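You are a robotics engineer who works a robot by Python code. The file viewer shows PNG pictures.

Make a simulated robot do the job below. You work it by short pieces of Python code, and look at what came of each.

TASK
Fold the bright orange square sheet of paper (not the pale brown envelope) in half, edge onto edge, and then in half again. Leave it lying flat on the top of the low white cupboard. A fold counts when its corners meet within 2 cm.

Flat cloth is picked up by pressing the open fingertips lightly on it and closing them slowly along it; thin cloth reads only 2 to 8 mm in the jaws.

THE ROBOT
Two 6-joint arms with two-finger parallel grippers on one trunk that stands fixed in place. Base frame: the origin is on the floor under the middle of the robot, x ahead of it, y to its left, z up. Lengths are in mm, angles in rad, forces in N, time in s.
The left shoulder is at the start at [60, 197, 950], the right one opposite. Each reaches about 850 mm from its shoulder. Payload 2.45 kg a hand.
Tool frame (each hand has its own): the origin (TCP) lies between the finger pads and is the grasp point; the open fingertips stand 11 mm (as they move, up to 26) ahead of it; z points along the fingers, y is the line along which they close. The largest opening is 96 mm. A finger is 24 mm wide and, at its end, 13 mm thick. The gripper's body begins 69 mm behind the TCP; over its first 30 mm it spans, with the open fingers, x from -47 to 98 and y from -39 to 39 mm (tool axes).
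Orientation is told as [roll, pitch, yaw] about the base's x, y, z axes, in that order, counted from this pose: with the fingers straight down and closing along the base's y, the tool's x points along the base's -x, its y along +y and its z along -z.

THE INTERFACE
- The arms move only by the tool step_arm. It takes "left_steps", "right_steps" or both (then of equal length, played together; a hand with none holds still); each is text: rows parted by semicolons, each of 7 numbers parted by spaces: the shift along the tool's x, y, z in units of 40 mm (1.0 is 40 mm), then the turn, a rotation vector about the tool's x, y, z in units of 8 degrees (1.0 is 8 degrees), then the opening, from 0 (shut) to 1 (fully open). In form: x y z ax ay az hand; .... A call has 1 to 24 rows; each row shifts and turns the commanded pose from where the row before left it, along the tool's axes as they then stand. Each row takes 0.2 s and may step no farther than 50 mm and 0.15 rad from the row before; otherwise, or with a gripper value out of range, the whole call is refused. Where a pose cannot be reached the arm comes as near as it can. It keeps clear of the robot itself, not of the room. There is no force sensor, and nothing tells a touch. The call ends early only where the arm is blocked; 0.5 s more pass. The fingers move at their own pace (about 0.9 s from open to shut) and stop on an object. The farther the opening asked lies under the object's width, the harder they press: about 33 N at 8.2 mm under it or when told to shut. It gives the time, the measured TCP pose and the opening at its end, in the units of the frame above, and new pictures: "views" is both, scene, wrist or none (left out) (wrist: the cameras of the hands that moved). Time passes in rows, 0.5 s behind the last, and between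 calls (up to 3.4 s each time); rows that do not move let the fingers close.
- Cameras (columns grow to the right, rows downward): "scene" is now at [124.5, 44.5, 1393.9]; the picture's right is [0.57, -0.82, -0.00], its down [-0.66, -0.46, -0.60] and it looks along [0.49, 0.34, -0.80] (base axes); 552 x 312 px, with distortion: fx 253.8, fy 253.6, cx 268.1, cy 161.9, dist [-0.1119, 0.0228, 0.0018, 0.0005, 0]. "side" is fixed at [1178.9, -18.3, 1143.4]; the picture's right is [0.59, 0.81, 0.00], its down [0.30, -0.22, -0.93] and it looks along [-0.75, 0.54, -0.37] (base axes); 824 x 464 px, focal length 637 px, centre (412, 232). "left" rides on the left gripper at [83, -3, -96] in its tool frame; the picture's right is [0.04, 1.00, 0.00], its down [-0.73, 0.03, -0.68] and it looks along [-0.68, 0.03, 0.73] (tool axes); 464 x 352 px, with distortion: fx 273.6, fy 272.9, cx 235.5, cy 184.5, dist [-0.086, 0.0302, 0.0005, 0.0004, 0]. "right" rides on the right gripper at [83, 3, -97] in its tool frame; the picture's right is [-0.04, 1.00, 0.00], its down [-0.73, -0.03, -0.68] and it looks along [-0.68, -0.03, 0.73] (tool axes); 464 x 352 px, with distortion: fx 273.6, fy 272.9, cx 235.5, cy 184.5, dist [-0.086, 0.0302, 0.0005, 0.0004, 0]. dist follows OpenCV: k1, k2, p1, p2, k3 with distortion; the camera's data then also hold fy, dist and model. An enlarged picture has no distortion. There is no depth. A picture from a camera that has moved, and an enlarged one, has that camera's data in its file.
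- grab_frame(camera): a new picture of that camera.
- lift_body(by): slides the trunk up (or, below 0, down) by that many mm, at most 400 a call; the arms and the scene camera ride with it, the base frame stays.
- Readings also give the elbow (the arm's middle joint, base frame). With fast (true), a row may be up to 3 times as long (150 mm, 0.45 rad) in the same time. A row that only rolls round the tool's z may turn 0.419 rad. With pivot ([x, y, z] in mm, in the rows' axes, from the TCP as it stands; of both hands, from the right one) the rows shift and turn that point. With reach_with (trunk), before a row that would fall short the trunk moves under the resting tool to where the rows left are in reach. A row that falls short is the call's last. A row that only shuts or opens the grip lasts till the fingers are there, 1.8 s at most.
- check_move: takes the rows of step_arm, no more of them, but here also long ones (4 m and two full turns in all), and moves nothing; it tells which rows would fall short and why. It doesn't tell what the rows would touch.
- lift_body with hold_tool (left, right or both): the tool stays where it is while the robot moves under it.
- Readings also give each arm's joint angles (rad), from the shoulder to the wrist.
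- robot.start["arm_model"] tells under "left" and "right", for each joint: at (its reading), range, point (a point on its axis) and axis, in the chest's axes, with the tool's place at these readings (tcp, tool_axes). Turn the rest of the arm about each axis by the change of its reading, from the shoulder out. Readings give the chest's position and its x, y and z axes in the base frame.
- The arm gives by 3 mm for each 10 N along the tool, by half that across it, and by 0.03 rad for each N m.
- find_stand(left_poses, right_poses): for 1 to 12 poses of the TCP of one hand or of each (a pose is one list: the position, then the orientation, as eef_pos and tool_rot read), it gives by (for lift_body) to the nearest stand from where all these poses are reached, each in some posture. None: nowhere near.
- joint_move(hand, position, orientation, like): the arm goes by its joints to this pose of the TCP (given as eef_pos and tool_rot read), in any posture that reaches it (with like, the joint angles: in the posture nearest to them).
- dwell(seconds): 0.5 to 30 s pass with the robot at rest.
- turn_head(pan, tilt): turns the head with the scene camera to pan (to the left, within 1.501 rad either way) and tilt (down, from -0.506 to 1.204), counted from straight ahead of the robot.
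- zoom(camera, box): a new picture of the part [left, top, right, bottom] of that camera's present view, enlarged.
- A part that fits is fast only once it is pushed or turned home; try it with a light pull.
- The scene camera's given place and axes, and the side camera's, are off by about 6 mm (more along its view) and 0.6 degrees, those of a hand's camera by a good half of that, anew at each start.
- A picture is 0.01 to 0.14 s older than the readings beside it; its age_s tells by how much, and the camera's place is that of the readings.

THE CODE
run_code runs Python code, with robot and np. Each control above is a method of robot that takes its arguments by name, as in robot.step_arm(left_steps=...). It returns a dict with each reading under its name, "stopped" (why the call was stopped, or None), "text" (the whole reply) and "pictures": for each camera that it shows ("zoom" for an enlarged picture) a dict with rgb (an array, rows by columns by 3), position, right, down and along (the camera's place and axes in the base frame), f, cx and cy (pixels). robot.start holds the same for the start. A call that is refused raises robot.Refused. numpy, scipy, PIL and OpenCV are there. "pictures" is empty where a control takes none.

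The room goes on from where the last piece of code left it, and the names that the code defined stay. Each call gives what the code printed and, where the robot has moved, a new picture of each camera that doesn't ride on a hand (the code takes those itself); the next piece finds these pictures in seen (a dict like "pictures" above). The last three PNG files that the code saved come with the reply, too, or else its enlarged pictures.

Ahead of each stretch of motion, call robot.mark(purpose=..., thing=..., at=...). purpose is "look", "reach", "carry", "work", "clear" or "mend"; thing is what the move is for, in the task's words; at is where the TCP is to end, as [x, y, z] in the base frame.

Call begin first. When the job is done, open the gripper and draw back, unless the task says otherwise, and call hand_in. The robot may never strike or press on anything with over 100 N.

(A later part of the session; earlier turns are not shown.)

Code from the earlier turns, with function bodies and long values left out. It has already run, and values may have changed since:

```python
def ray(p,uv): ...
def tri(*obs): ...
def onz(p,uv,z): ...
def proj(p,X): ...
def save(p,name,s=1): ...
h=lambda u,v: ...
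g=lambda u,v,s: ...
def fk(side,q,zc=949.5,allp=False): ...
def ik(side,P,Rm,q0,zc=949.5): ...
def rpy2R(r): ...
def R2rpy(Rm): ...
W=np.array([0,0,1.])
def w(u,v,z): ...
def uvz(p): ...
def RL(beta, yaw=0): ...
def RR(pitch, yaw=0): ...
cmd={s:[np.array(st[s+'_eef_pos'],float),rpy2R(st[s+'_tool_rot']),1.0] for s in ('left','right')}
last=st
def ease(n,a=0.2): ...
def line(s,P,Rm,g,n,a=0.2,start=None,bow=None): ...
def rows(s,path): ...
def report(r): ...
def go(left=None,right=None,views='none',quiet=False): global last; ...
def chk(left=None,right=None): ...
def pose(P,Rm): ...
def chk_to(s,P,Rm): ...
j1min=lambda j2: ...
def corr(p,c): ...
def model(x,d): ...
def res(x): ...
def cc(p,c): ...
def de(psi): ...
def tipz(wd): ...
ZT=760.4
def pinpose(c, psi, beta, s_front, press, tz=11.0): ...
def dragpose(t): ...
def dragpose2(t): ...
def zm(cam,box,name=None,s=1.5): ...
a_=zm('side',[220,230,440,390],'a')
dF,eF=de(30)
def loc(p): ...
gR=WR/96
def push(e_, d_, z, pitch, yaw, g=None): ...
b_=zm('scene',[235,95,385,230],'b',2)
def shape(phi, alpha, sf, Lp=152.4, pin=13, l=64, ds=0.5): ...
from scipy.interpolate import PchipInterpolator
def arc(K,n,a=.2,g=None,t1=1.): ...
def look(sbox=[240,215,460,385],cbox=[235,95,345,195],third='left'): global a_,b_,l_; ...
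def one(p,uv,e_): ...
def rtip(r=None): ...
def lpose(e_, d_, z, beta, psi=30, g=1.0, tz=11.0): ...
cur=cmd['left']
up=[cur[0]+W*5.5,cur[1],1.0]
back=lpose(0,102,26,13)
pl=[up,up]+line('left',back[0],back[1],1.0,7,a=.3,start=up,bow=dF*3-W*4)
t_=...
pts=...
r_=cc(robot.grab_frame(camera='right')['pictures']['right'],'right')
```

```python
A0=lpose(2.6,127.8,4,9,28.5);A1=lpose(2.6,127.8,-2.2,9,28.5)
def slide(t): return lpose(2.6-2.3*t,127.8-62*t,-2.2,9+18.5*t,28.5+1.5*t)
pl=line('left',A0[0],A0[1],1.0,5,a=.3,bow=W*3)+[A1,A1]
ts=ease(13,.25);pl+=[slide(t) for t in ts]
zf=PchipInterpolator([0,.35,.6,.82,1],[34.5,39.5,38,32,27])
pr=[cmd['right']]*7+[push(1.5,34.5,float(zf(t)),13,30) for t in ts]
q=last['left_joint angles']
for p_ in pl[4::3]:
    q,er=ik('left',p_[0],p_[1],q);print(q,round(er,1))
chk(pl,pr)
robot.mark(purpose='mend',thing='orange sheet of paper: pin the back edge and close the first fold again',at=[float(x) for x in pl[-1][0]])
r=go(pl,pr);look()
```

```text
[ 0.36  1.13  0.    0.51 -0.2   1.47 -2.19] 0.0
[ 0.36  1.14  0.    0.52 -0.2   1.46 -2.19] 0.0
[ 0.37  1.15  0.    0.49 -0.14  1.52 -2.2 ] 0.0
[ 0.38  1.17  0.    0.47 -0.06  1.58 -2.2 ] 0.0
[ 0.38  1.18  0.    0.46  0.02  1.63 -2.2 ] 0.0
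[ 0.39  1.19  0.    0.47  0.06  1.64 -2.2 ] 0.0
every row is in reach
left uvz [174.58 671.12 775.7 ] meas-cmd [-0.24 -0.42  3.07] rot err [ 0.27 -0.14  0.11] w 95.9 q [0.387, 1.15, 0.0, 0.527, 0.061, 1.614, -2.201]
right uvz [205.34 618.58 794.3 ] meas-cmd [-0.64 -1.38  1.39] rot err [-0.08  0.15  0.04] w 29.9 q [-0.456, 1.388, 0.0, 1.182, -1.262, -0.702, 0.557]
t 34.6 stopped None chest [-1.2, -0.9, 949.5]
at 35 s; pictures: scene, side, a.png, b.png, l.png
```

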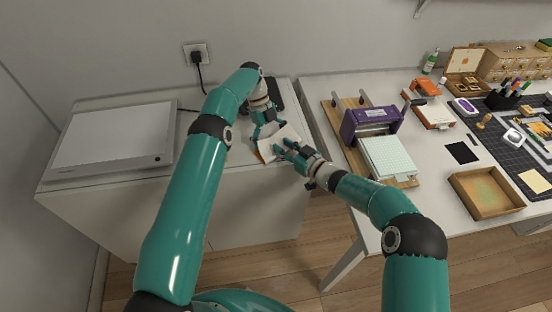

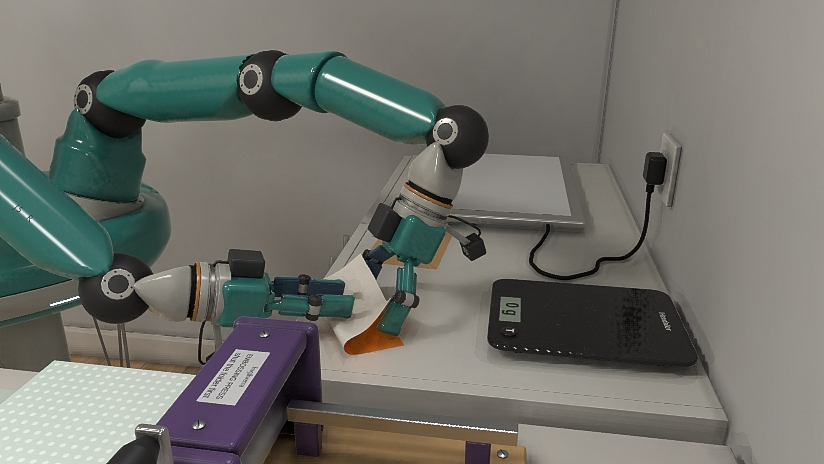

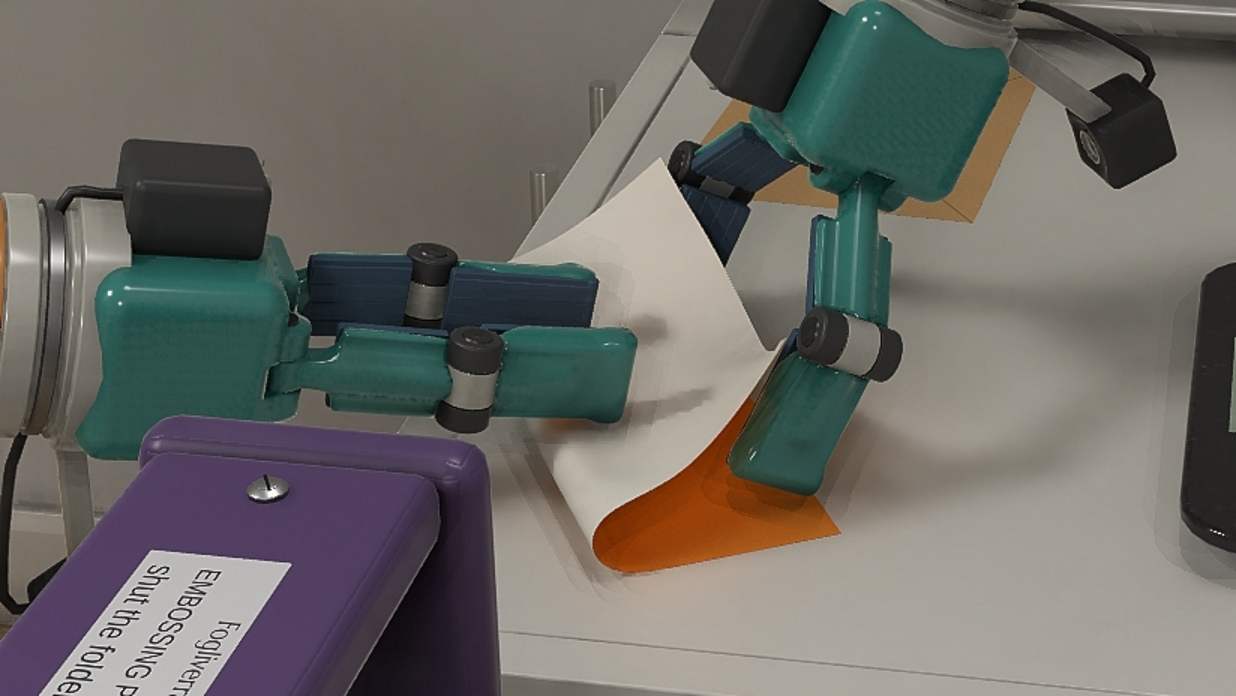

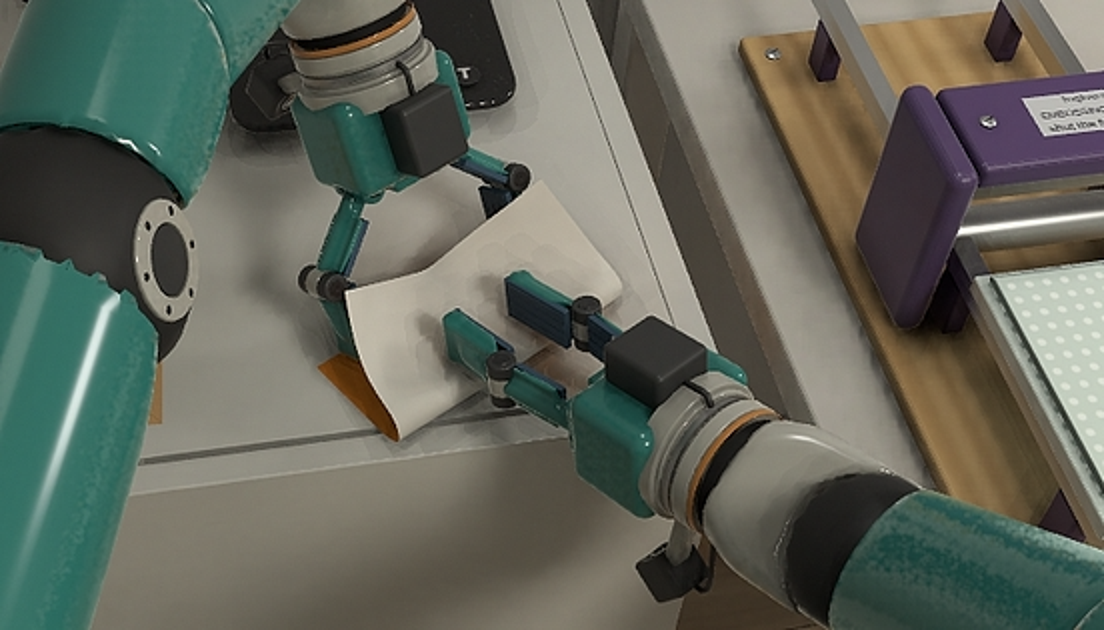

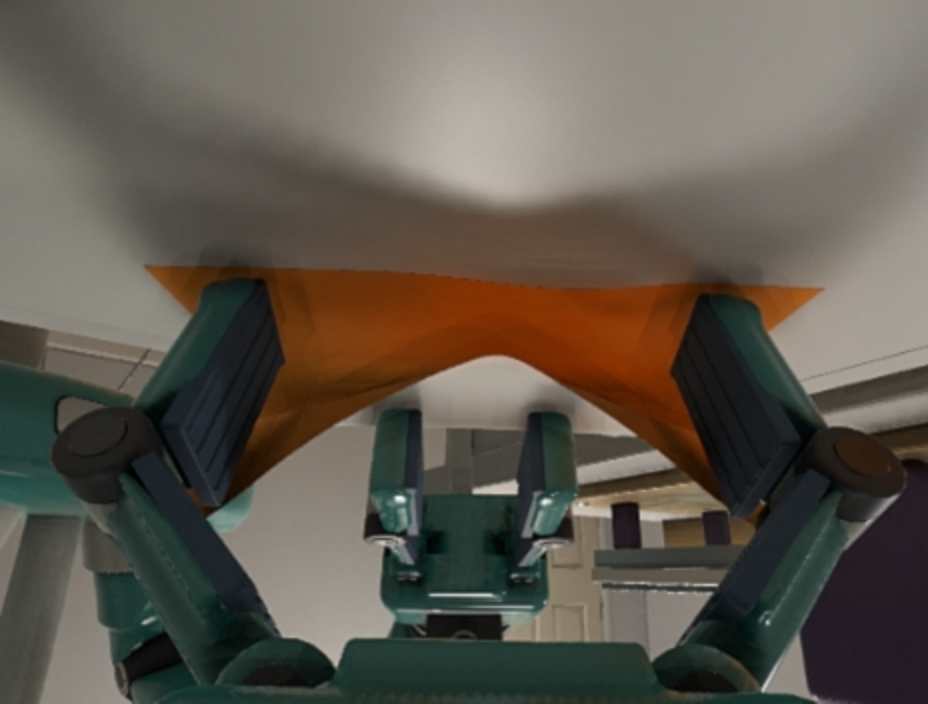

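```python
for nm,o in [('top L',[(a_,g(661,157,1.5)),(b_,h(345,292))]),('top R',[(a_,g(785,339,1.5)),(b_,h(542,181))]),('bot L',[(l_,h(144,265)),(b_,h(318,367))]),('bot R',[(a_,g(841,533,1.5)),(l_,h(825,289))]),('V',[(l_,h(498,354)),(b_,h(424,270))])]:
    t_=tri(*o);print(nm,loc(t_[0]),t_[1])
pts=np.array([one(a_,g(u_,v_,1.5),e_) for u_,v_,e_ in [(841,533,77),(720,559,77),(630,573,77),(603,564,77),(593,542,77),(605,517,77),(640,495,76),(690,466,75),(735,415,72),(785,339,66)]]);print(pts,np.cumsum(np.linalg.norm(np.diff(pts,axis=0),axis=1)))
print(rtip())
a2=zm('side',[315,260,425,365],'a2');l2=zm('left',[130,120,360,270],'l2',2.4);b2=zm('scene',[255,120,315,168],'b2',2)
```

```text
top L [-63.1  70.4  57.2] [0.4, 0.4]
top R [65.2 66.5 57. ] [0.6, 0.6]
bot L [-76.2  79.7  -0. ] [0.5, 0.5]
bot R [76.5 79.4  0.8] [0.7, 0.7]
V [ 0.6 83.1 19.7] [1.3, 1.3]
[[77.  78.6  1.7]
 [77.  44.   1. ]
 [77.  19.   2.1]
 [77.  11.8  6.5]
 [77.   9.3 13.7]
 [77.  12.8 20.6]
 [76.  22.7 24.6]
 [75.  36.8 29.9]
 [72.  50.4 41. ]
 [66.  66.6 57.7]] [ 34.61  59.63  68.07  75.69  83.43  94.15 109.25 127.06 151.09]
(array([ 0.2, 33.6, 28.4]), array([ 0.2, 30.2, 17.9]))
at 35 s; pictures: a2.png, l2.png, b2.png
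```

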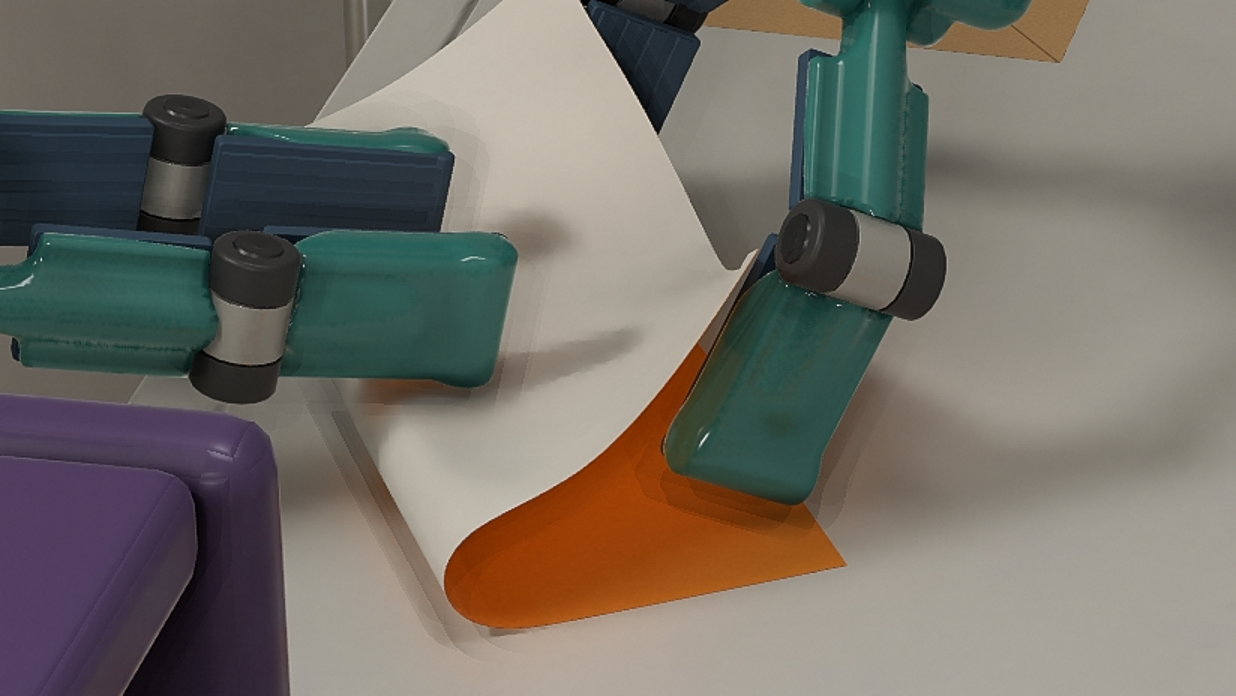

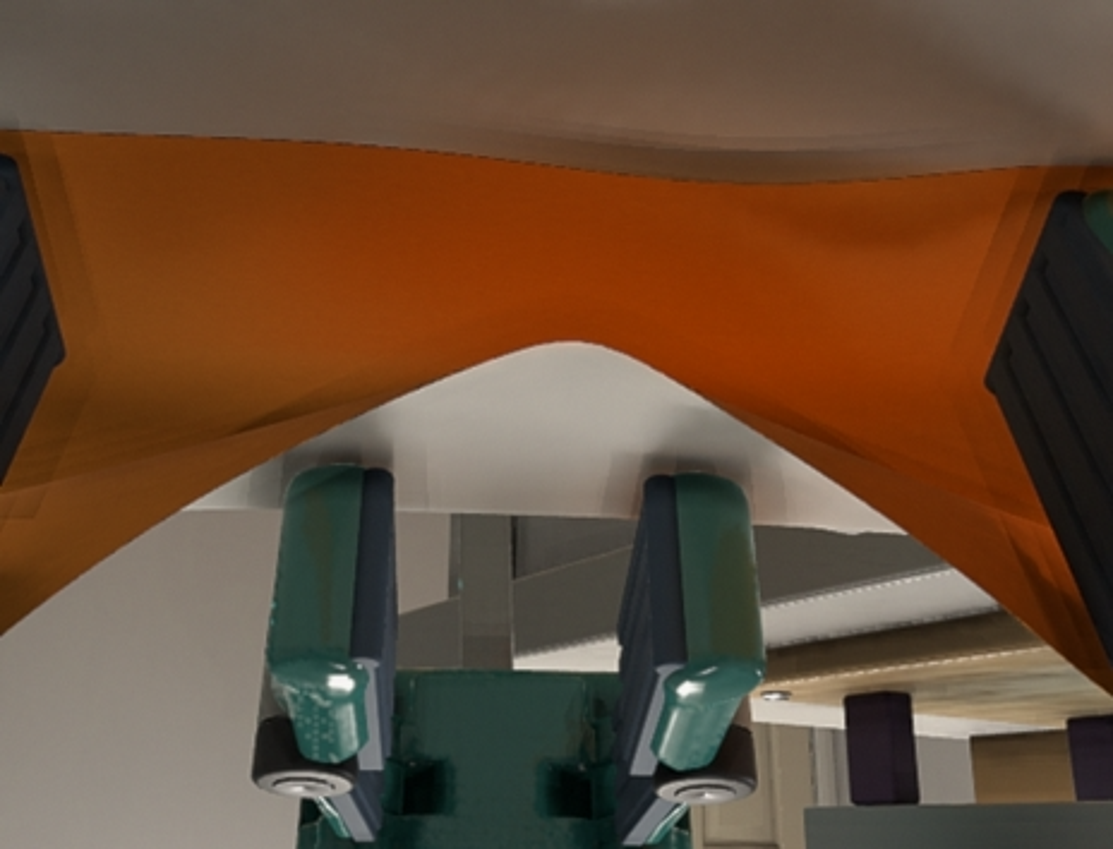

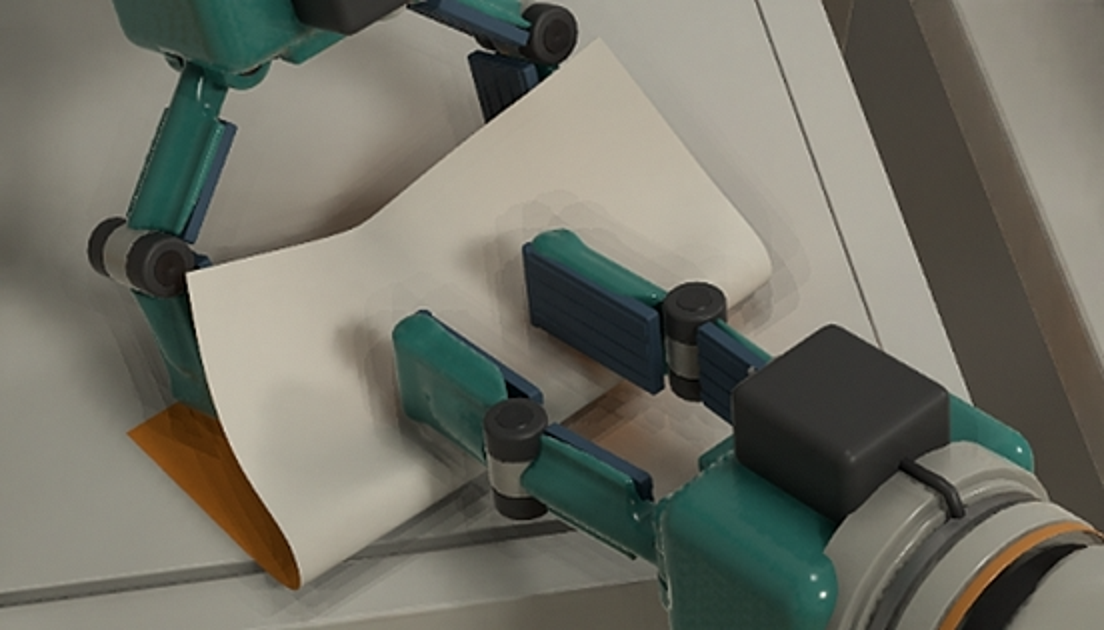

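```python
cur=cmd['left'];up=[cur[0]+W*6,cur[1],1.0];back=lpose(0,104,22,12)
pl=[cur,up,up]+line('left',back[0],back[1],1.0,7,a=.3,start=up,bow=dF*4-W*4)
pr=[push(1.5,33,24,13,30),push(1.5,32,22,13,30),push(1.5,32,21,13,30),push(1.5,32,20,13,30),push(1.5,32,19,13,30)]
chk(pl,pr+[pr[-1]]*5)
robot.mark(purpose='work',thing='orange sheet of paper: press the first fold down',at=[float(x) for x in pr[-1][0]])
r=go(pl,pr);look()
```

```text
every row is in reach
left uvz [157.4  701.45 795.7 ] meas-cmd [ 0.55 -0.6   0.51] rot err [ 0.02  0.01 -0.02] w 95.9 q [0.335, 1.021, 0.0, 0.688, -0.159, 1.436, -2.136]
right uvz [206.12 616.1  787.3 ] meas-cmd [-1.11 -1.69  2.39] rot err [-0.13  0.13 -0.02] w 29.9 q [-0.447, 1.398, 0.0, 1.185, -1.253, -0.712, 0.536]
t 36.9 stopped None chest [-0.7, -0.8, 949.5]
at 37 s; pictures: scene, side, a.png, b.png, l.png
```

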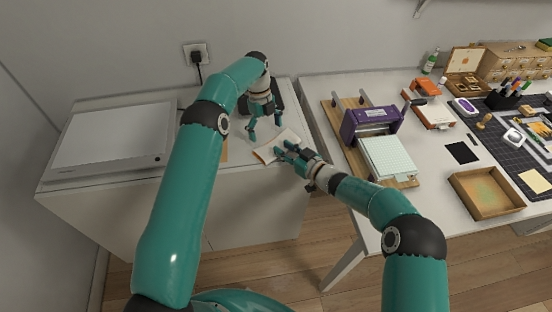

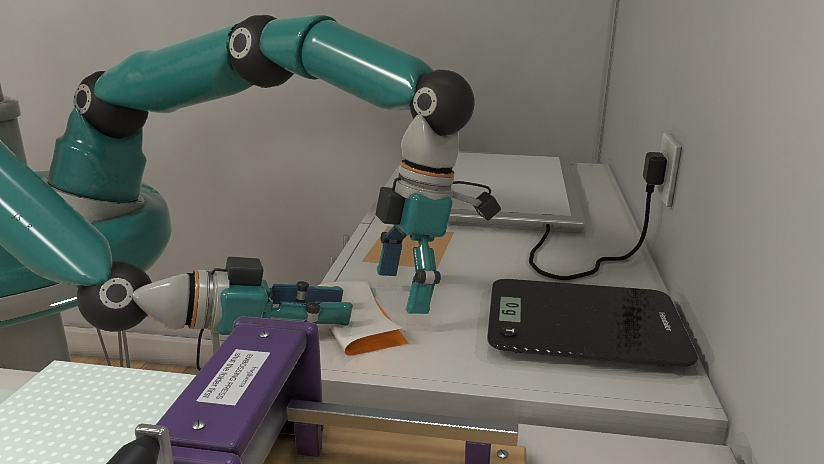

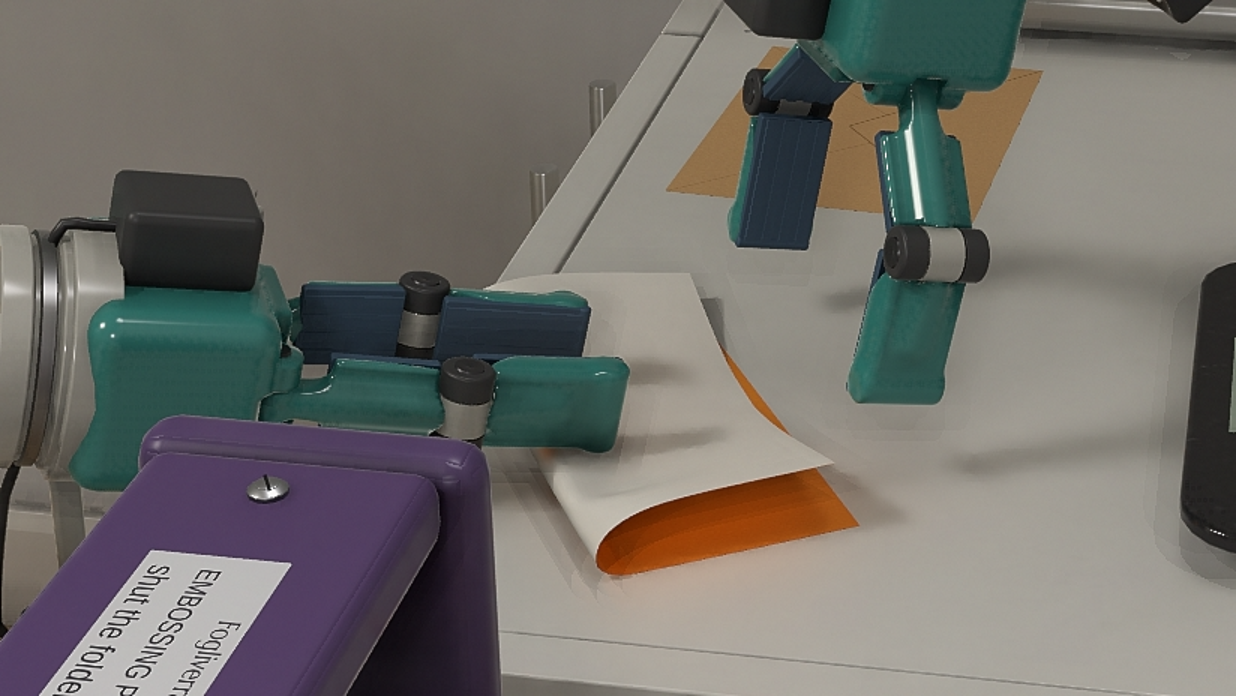

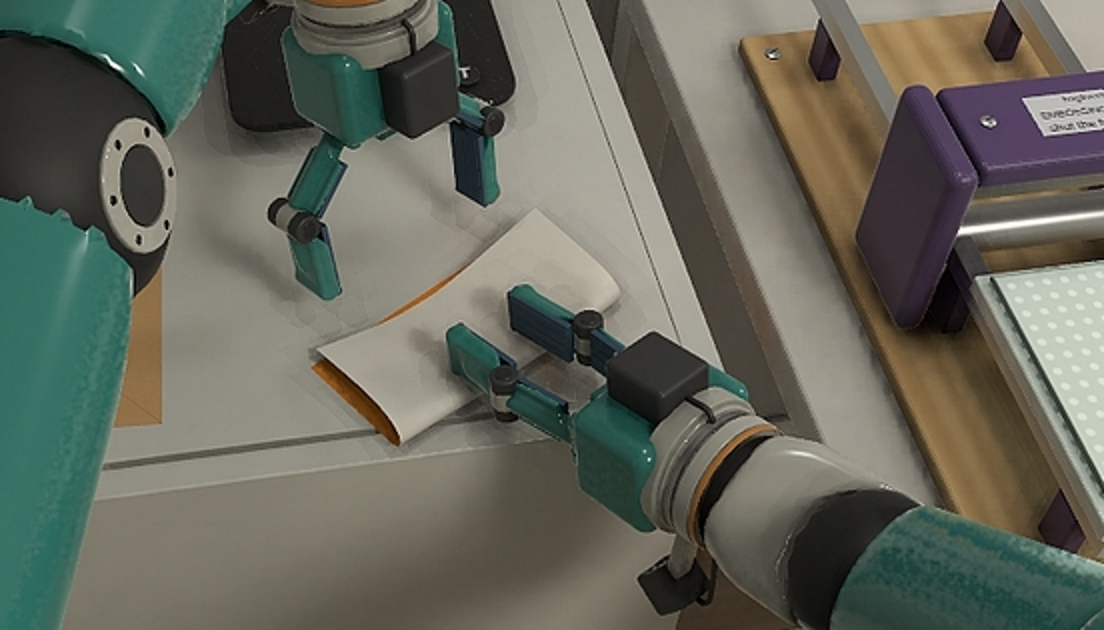

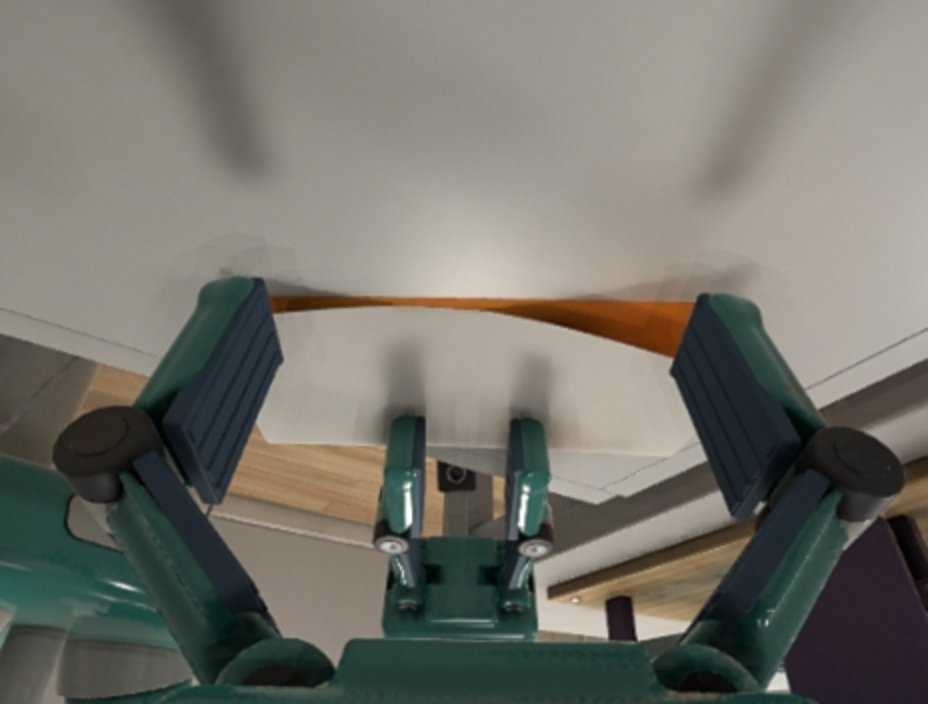

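```python
for nm,o in [('top L',[(a_,g(690,273,1.5)),(b_,h(314,349))]),('top R',[(a_,g(835,463,1.5)),(b_,h(535,208))])]:
    t_=tri(*o);print(nm,loc(t_[0]),t_[1])
print('bot L',loc(onz(b_,h(310,366),ZT+.5)),'bot R',loc(onz(a_,g(859,525,1.5),ZT+.5)))
print('bot edge',[loc(onz(l_,h(u_,v_),ZT+.5)) for u_,v_ in [(275,296),(450,297),(690,303)]],'top mid',loc(onz(l_,h(440,306),ZT+2)))
pts=np.array([one(a_,g(u_,v_,1.5),e_) for u_,v_,e_ in [(859,525,77),(720,556,77),(620,575,77),(601,571,77),(595,554,77),(607,531,77),(645,510,76),(730,486,75),(835,463,74)]]);print(pts,np.cumsum(np.linalg.norm(np.diff(pts,axis=0),axis=1)))
print('apex L',loc(onz(b_,h(401,443),ZT+5)),'apex R',loc(onz(b_,h(620,297),ZT+8)))
print(rtip())
b2=zm('scene',[245,120,315,170],'b2',2)
```

```text
top L [-74.6  82.9  10.3] [0.2, 0.2]
top R [74.4 77.7 22.2] [0.1, 0.1]
bot L [-78.6  82.1   0.5] bot R [73.1 85.4  0.5]
bot edge [array([-60.1,  81.7,   0.5]), array([-7.9, 83.4,  0.5]), array([63.5, 84.6,  0.5])] top mid [-10.8  80.9   2. ]
[[77.  83.9  3.1]
 [77.  44.   1.9]
 [77.  16.3  2.1]
 [77.  11.2  4.5]
 [77.   9.7 10. ]
 [77.  13.2 16.3]
 [76.  23.9 19.8]
 [75.  47.8 21.6]
 [74.  78.  22. ]] [ 39.92  67.62  73.26  78.96  86.16  97.47 121.45 151.67]
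apex L [-76.   10.8   5. ] apex R [74.6  9.4  8. ]
(array([-0.3, 31.1, 21.4]), array([-0.4, 27.6, 10.9]))
at 37 s; pictures: b2.png
```

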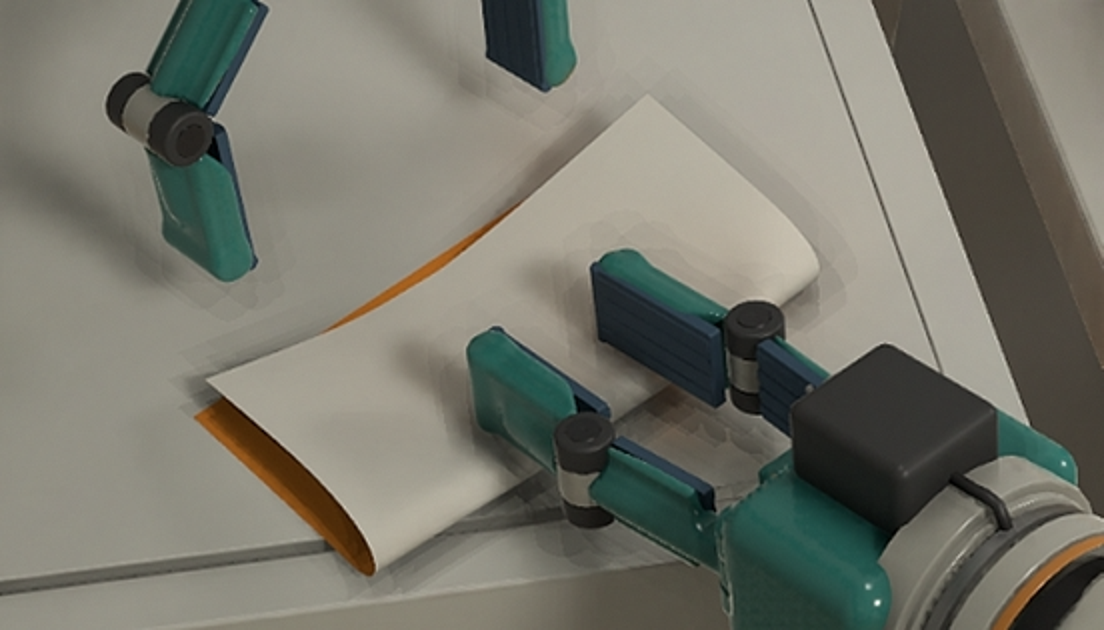

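```python
e=push(0.5,37,12.5,12,33)
r=go(right=line('right',e[0],e[1],gR,5,a=.3));look(sbox=[290,250,440,375],cbox=[240,115,320,172]);print(rtip())
```

```text
left uvz [157.26 701.45 795.4 ] meas-cmd [ 0.4  -0.6   0.21] rot err [0.02 0.01 0.09] w 95.9 q [0.335, 1.021, 0.0, 0.688, -0.159, 1.436, -2.136]
right uvz [204.42 621.76 779.5 ] meas-cmd [-0.56 -0.44  1.51] rot err [-0.28  0.08 -0.33] w 29.9 q [-0.435, 1.452, 0.0, 1.091, -1.356, -0.745, 0.623]
t 38.3 stopped None chest [-0.8, -0.7, 949.5]
(array([-0.1, 36.9, 13.9]), array([ 0. , 33.6,  3.4]))
at 38 s; pictures: scene, side, a.png, b.png, l.png
```

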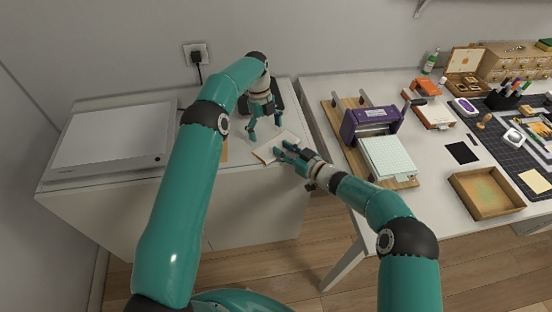

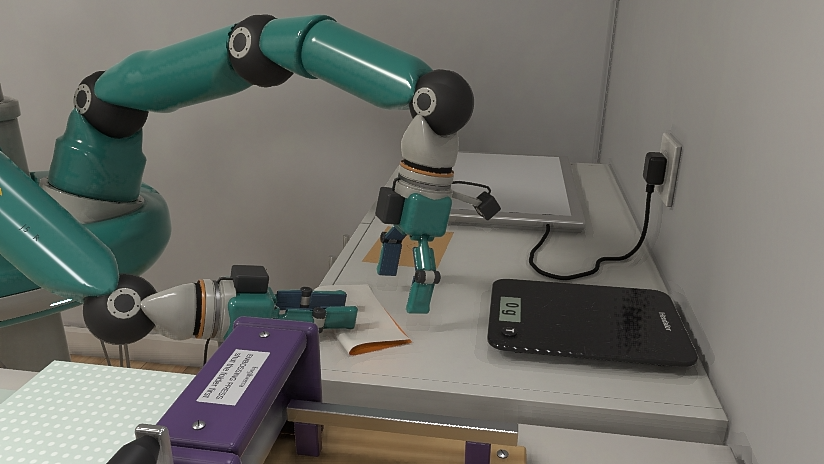

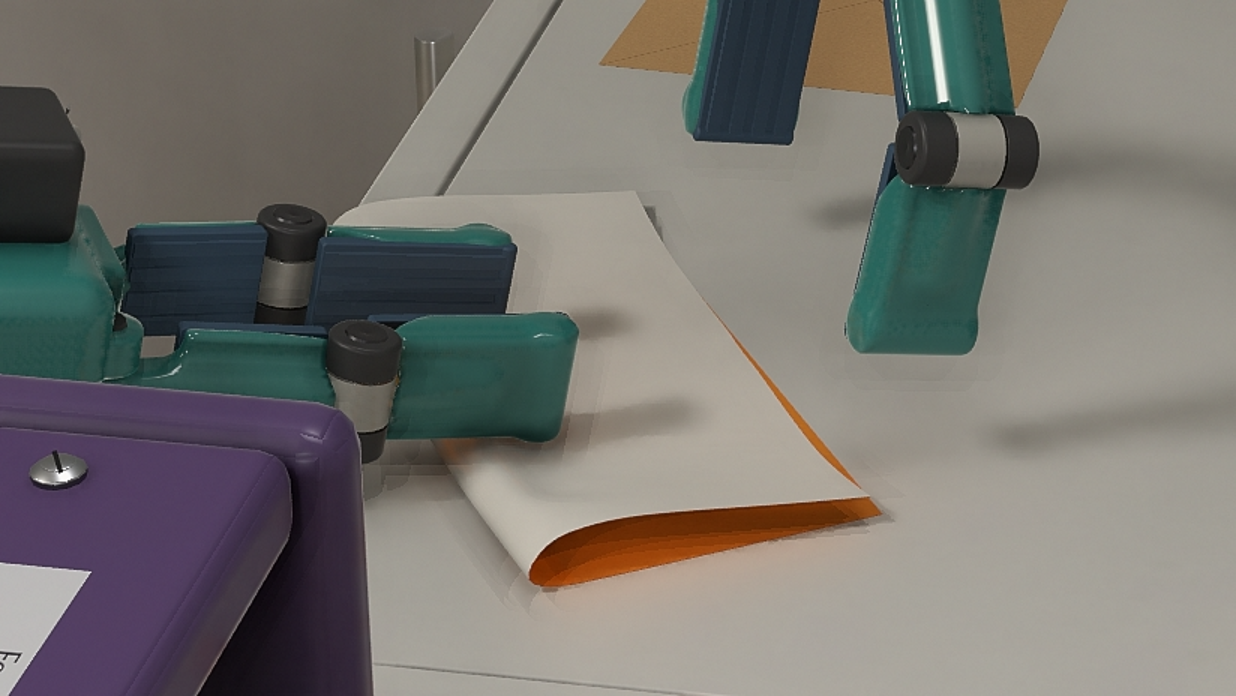

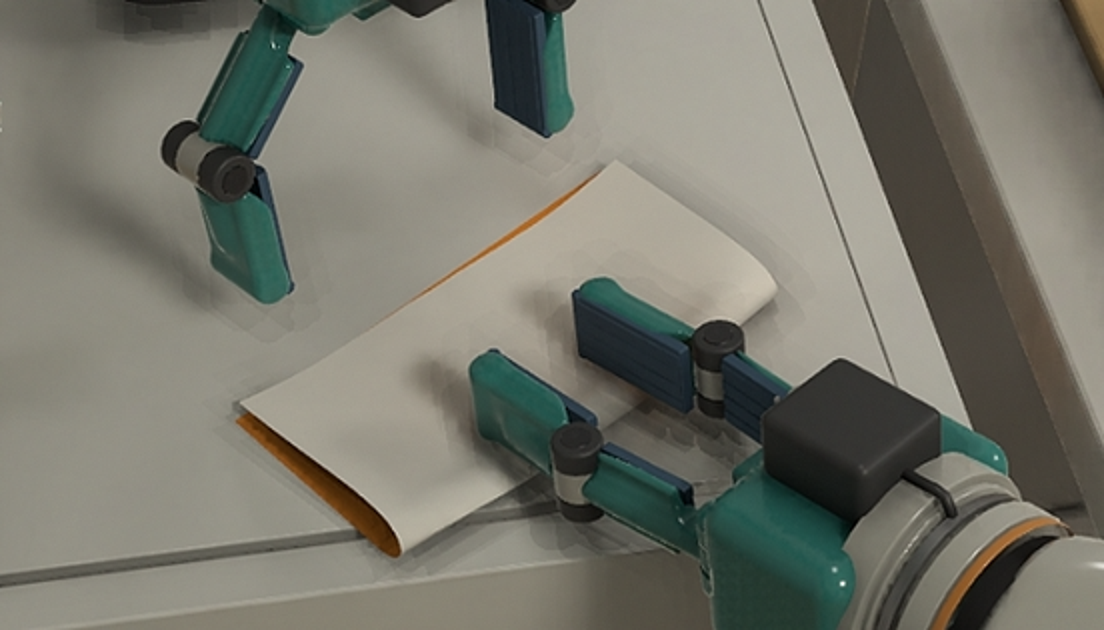

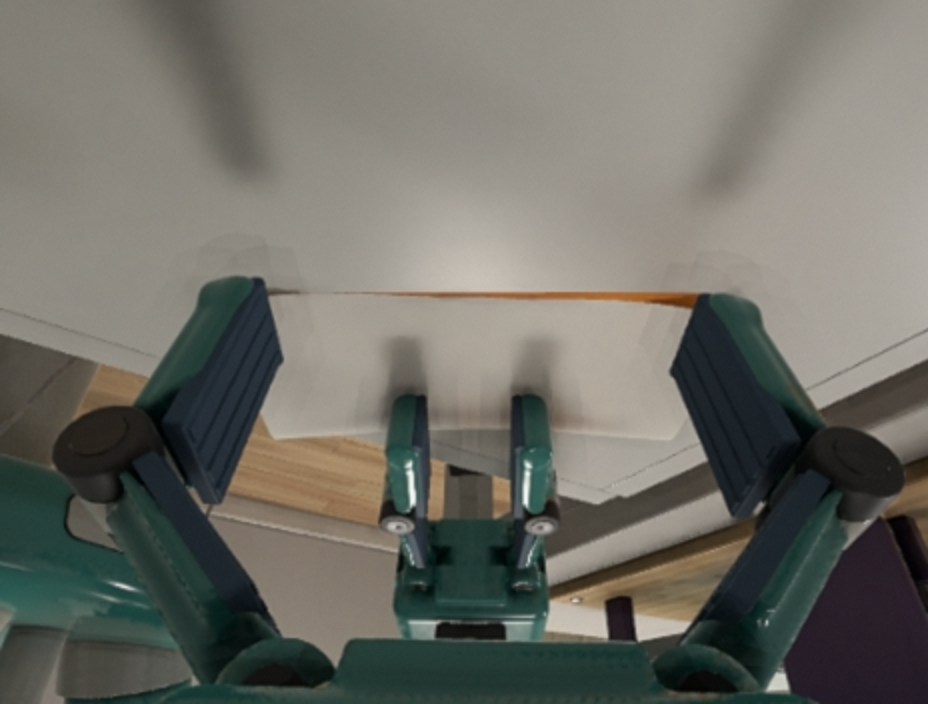

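```python
bl=loc(onz(b_,h(235,421),ZT+.5));br=loc(onz(a_,g(882,514,1.5),ZT+.5));print('bot',bl,br,np.degrees(np.arctan2(br[1]-bl[1],br[0]-bl[0])))
for nm,o in [('top L',[(a_,g(636,191,1.5)),(b_,h(239,403))]),('top R',[(a_,g(871,496,1.5)),(b_,h(617,161))]),('apex R',[(a_,g(529,574,1.5)),(b_,h(778,287))])]:
    t_=tri(*o);print(nm,loc(t_[0]),t_[1])
print('apex L',loc(onz(b_,h(401,551),ZT+3)))
B0=lpose(-1,17,17,0,31.5);B1=lpose(-1,17,-2.5,0,31.5)
pl=line('left',B0[0],B0[1],1.0,8,a=.3,bow=W*6);pl+=line('left',B1[0],B1[1],1.0,4,a=.3,start=B0)
chk(pl)
```

```text
bot [-79.5  81.7   0.5] [72.7 89.8  0.5] 3.0463758396481304
top L [-76.4  83.8   5. ] [0.4, 0.4]
top R [75.1 85.9  6.4] [0.7, 0.7]
apex R [77.1 14.9  5.6] [0.2, 0.2]
apex L [-73.5  12.6   3. ]
every row is in reach
at 38 s; pictures: scene, side
```

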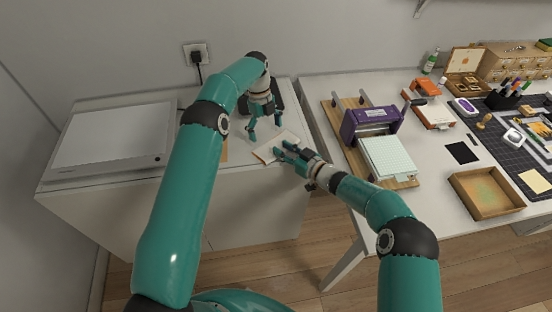

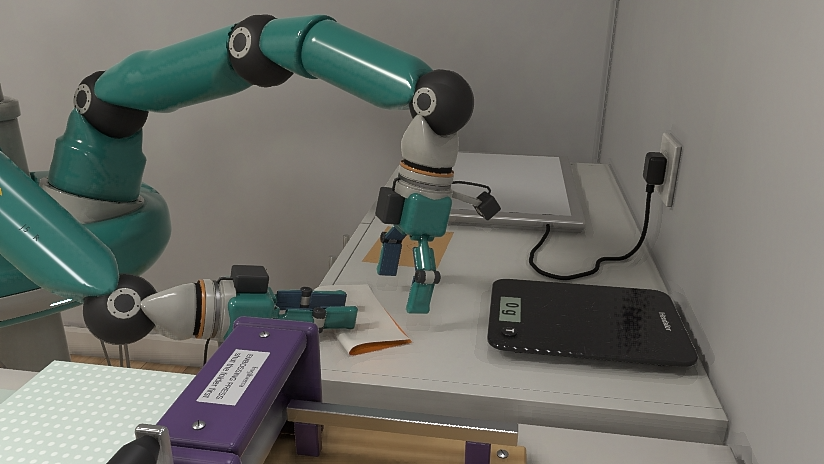

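```python
B0=lpose(1,17.5,17,0,31.8);B1=lpose(1,17.5,-2.5,0,31.8)
pl=line('left',B0[0],B0[1],1.0,8,a=.3,bow=W*6);pl+=line('left',B1[0],B1[1],1.0,5,a=.3,start=B0)
robot.mark(purpose='work',thing='orange sheet of paper: crease the first fold',at=[float(x) for x in B1[0]])
r=go(pl);look(sbox=[270,250,420,375],cbox=[240,115,320,172])
```

```text
left uvz [202.37 626.07 772.  ] meas-cmd [0.26 0.42 3.1 ] rot err [-0.06 -0.24  0.18] w 95.9 q [0.154, 0.831, 0.0, 1.304, -0.412, 0.991, -1.726]
right uvz [204.   621.48 779.7 ] meas-cmd [-0.98 -0.72  1.71] rot err [-0.22  0.1  -0.27] w 29.9 q [-0.435, 1.452, 0.0, 1.091, -1.354, -0.745, 0.621]
t 41.1 stopped None chest [-1.1, -0.9, 949.6]
at 41 s; pictures: scene, side, a.png, b.png, l.png
```

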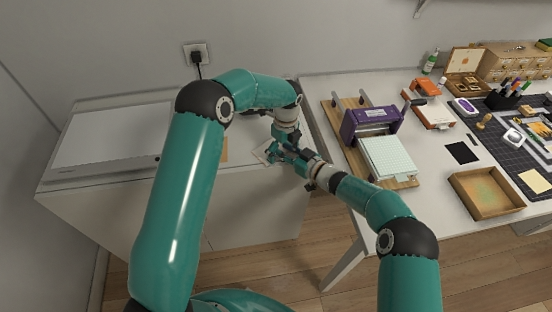

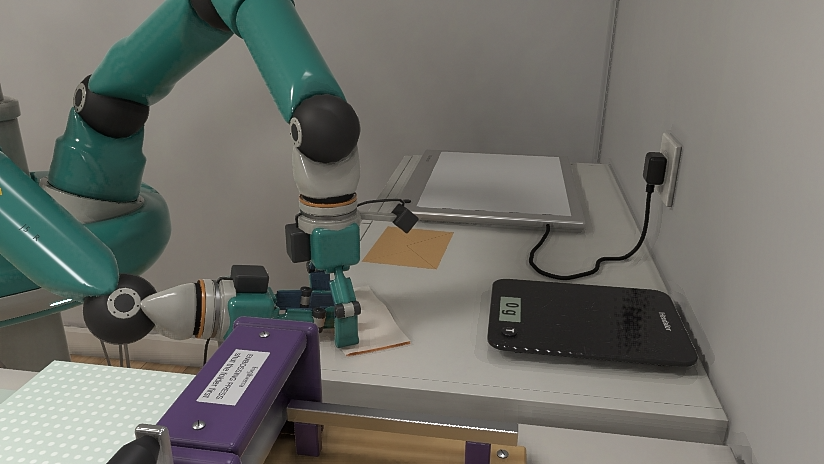

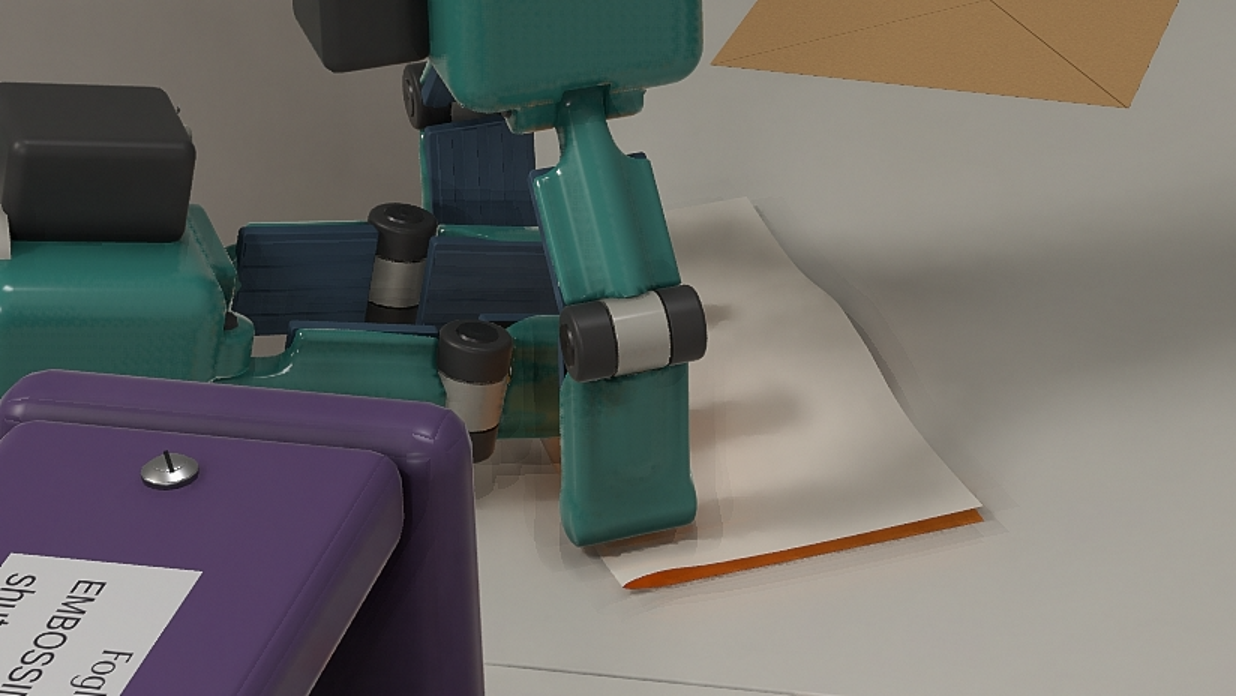

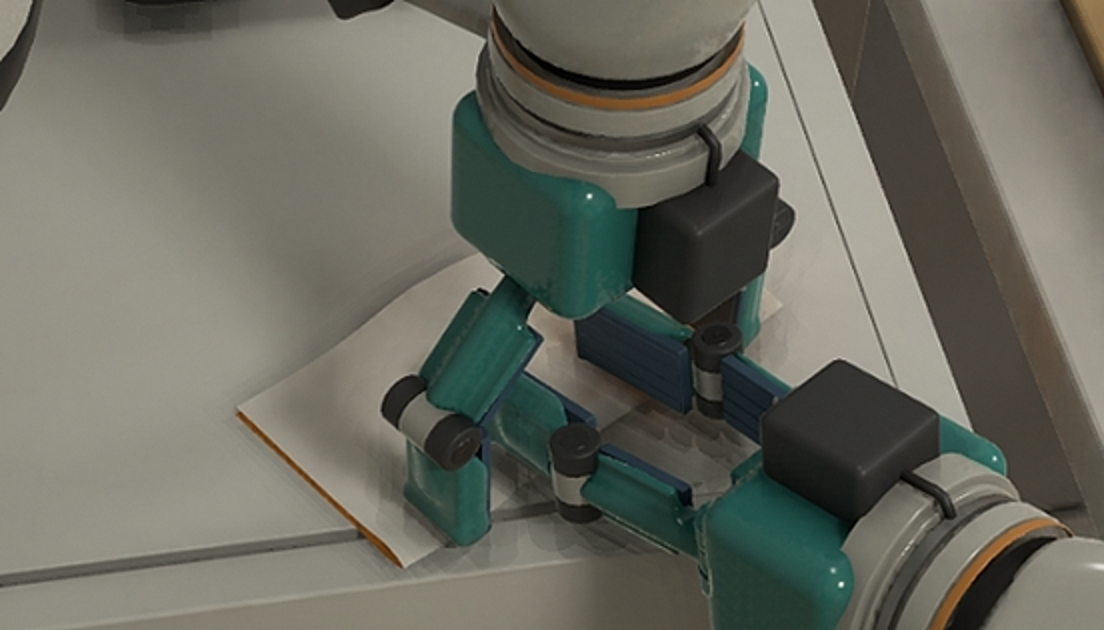

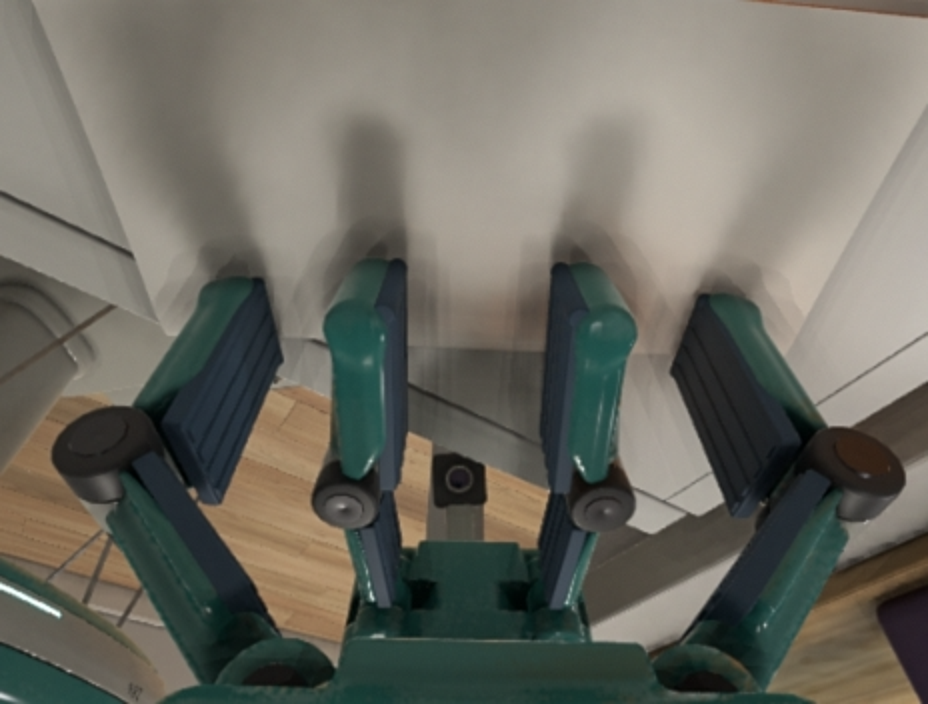

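```python
cr=[loc(onz(l_,h(u_,v_),ZT+1)) for u_,v_ in [(168,335),(300,341),(480,349),(660,353),(788,352)]];print(cr)
dc=cr[2][1];sh=30.5-dc;print(sh)
B2=lpose(1+3,17.5+sh,-2.5,0,32.5)
pl=[cmd['left']]+line('left',B2[0],B2[1],1.0,6,a=.3)
pl+=[pl[-1]]*4
up=push(2,36.5,16,13,33);dn=push(4,37,8.5,14,33)
pr=[push(.5,37,15,12,33)]+line('right',up[0],up[1],gR,6,a=.3,start=push(.5,37,15,12,33))+line('right',dn[0],dn[1],gR,4,a=.3,start=up)
chk(pl,pr)
robot.mark(purpose='work',thing='orange sheet of paper: crease the middle of the first fold',at=[float(x) for x in dn[0]])
r=go(pl,pr);look(sbox=[280,250,430,375],cbox=[235,110,315,167]);print(rtip())
```

```text
[array([-76.8,   5.7,   1. ]), array([-43.3,   6. ,   1. ]), array([1.5, 6.7, 1. ]), array([47. ,  8.8,  1. ]), array([80.3, 11.8,  1. ])]
23.8
every row is in reach
left uvz [192.4  645.94 771.4 ] meas-cmd [-0.41 -1.82  2.5 ] rot err [-0.13 -0.22  0.23] w 95.9 q [0.188, 0.855, 0.0, 1.223, -0.4, 1.031, -1.773]
right uvz [206.83 622.18 778.2 ] meas-cmd [-1.08 -1.92  3.37] rot err [ 0.24  0.01 -0.18] w 29.9 q [-0.436, 1.449, 0.0, 1.077, -1.395, -0.719, 0.66]
t 43.5 stopped None chest [-1.3, -1.0, 949.6]
(array([ 2.2, 35.9, 12. ]), array([ 2.4, 32.3,  1.5]))
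at 44 s; pictures: scene, side, a.png, b.png, l.png
```

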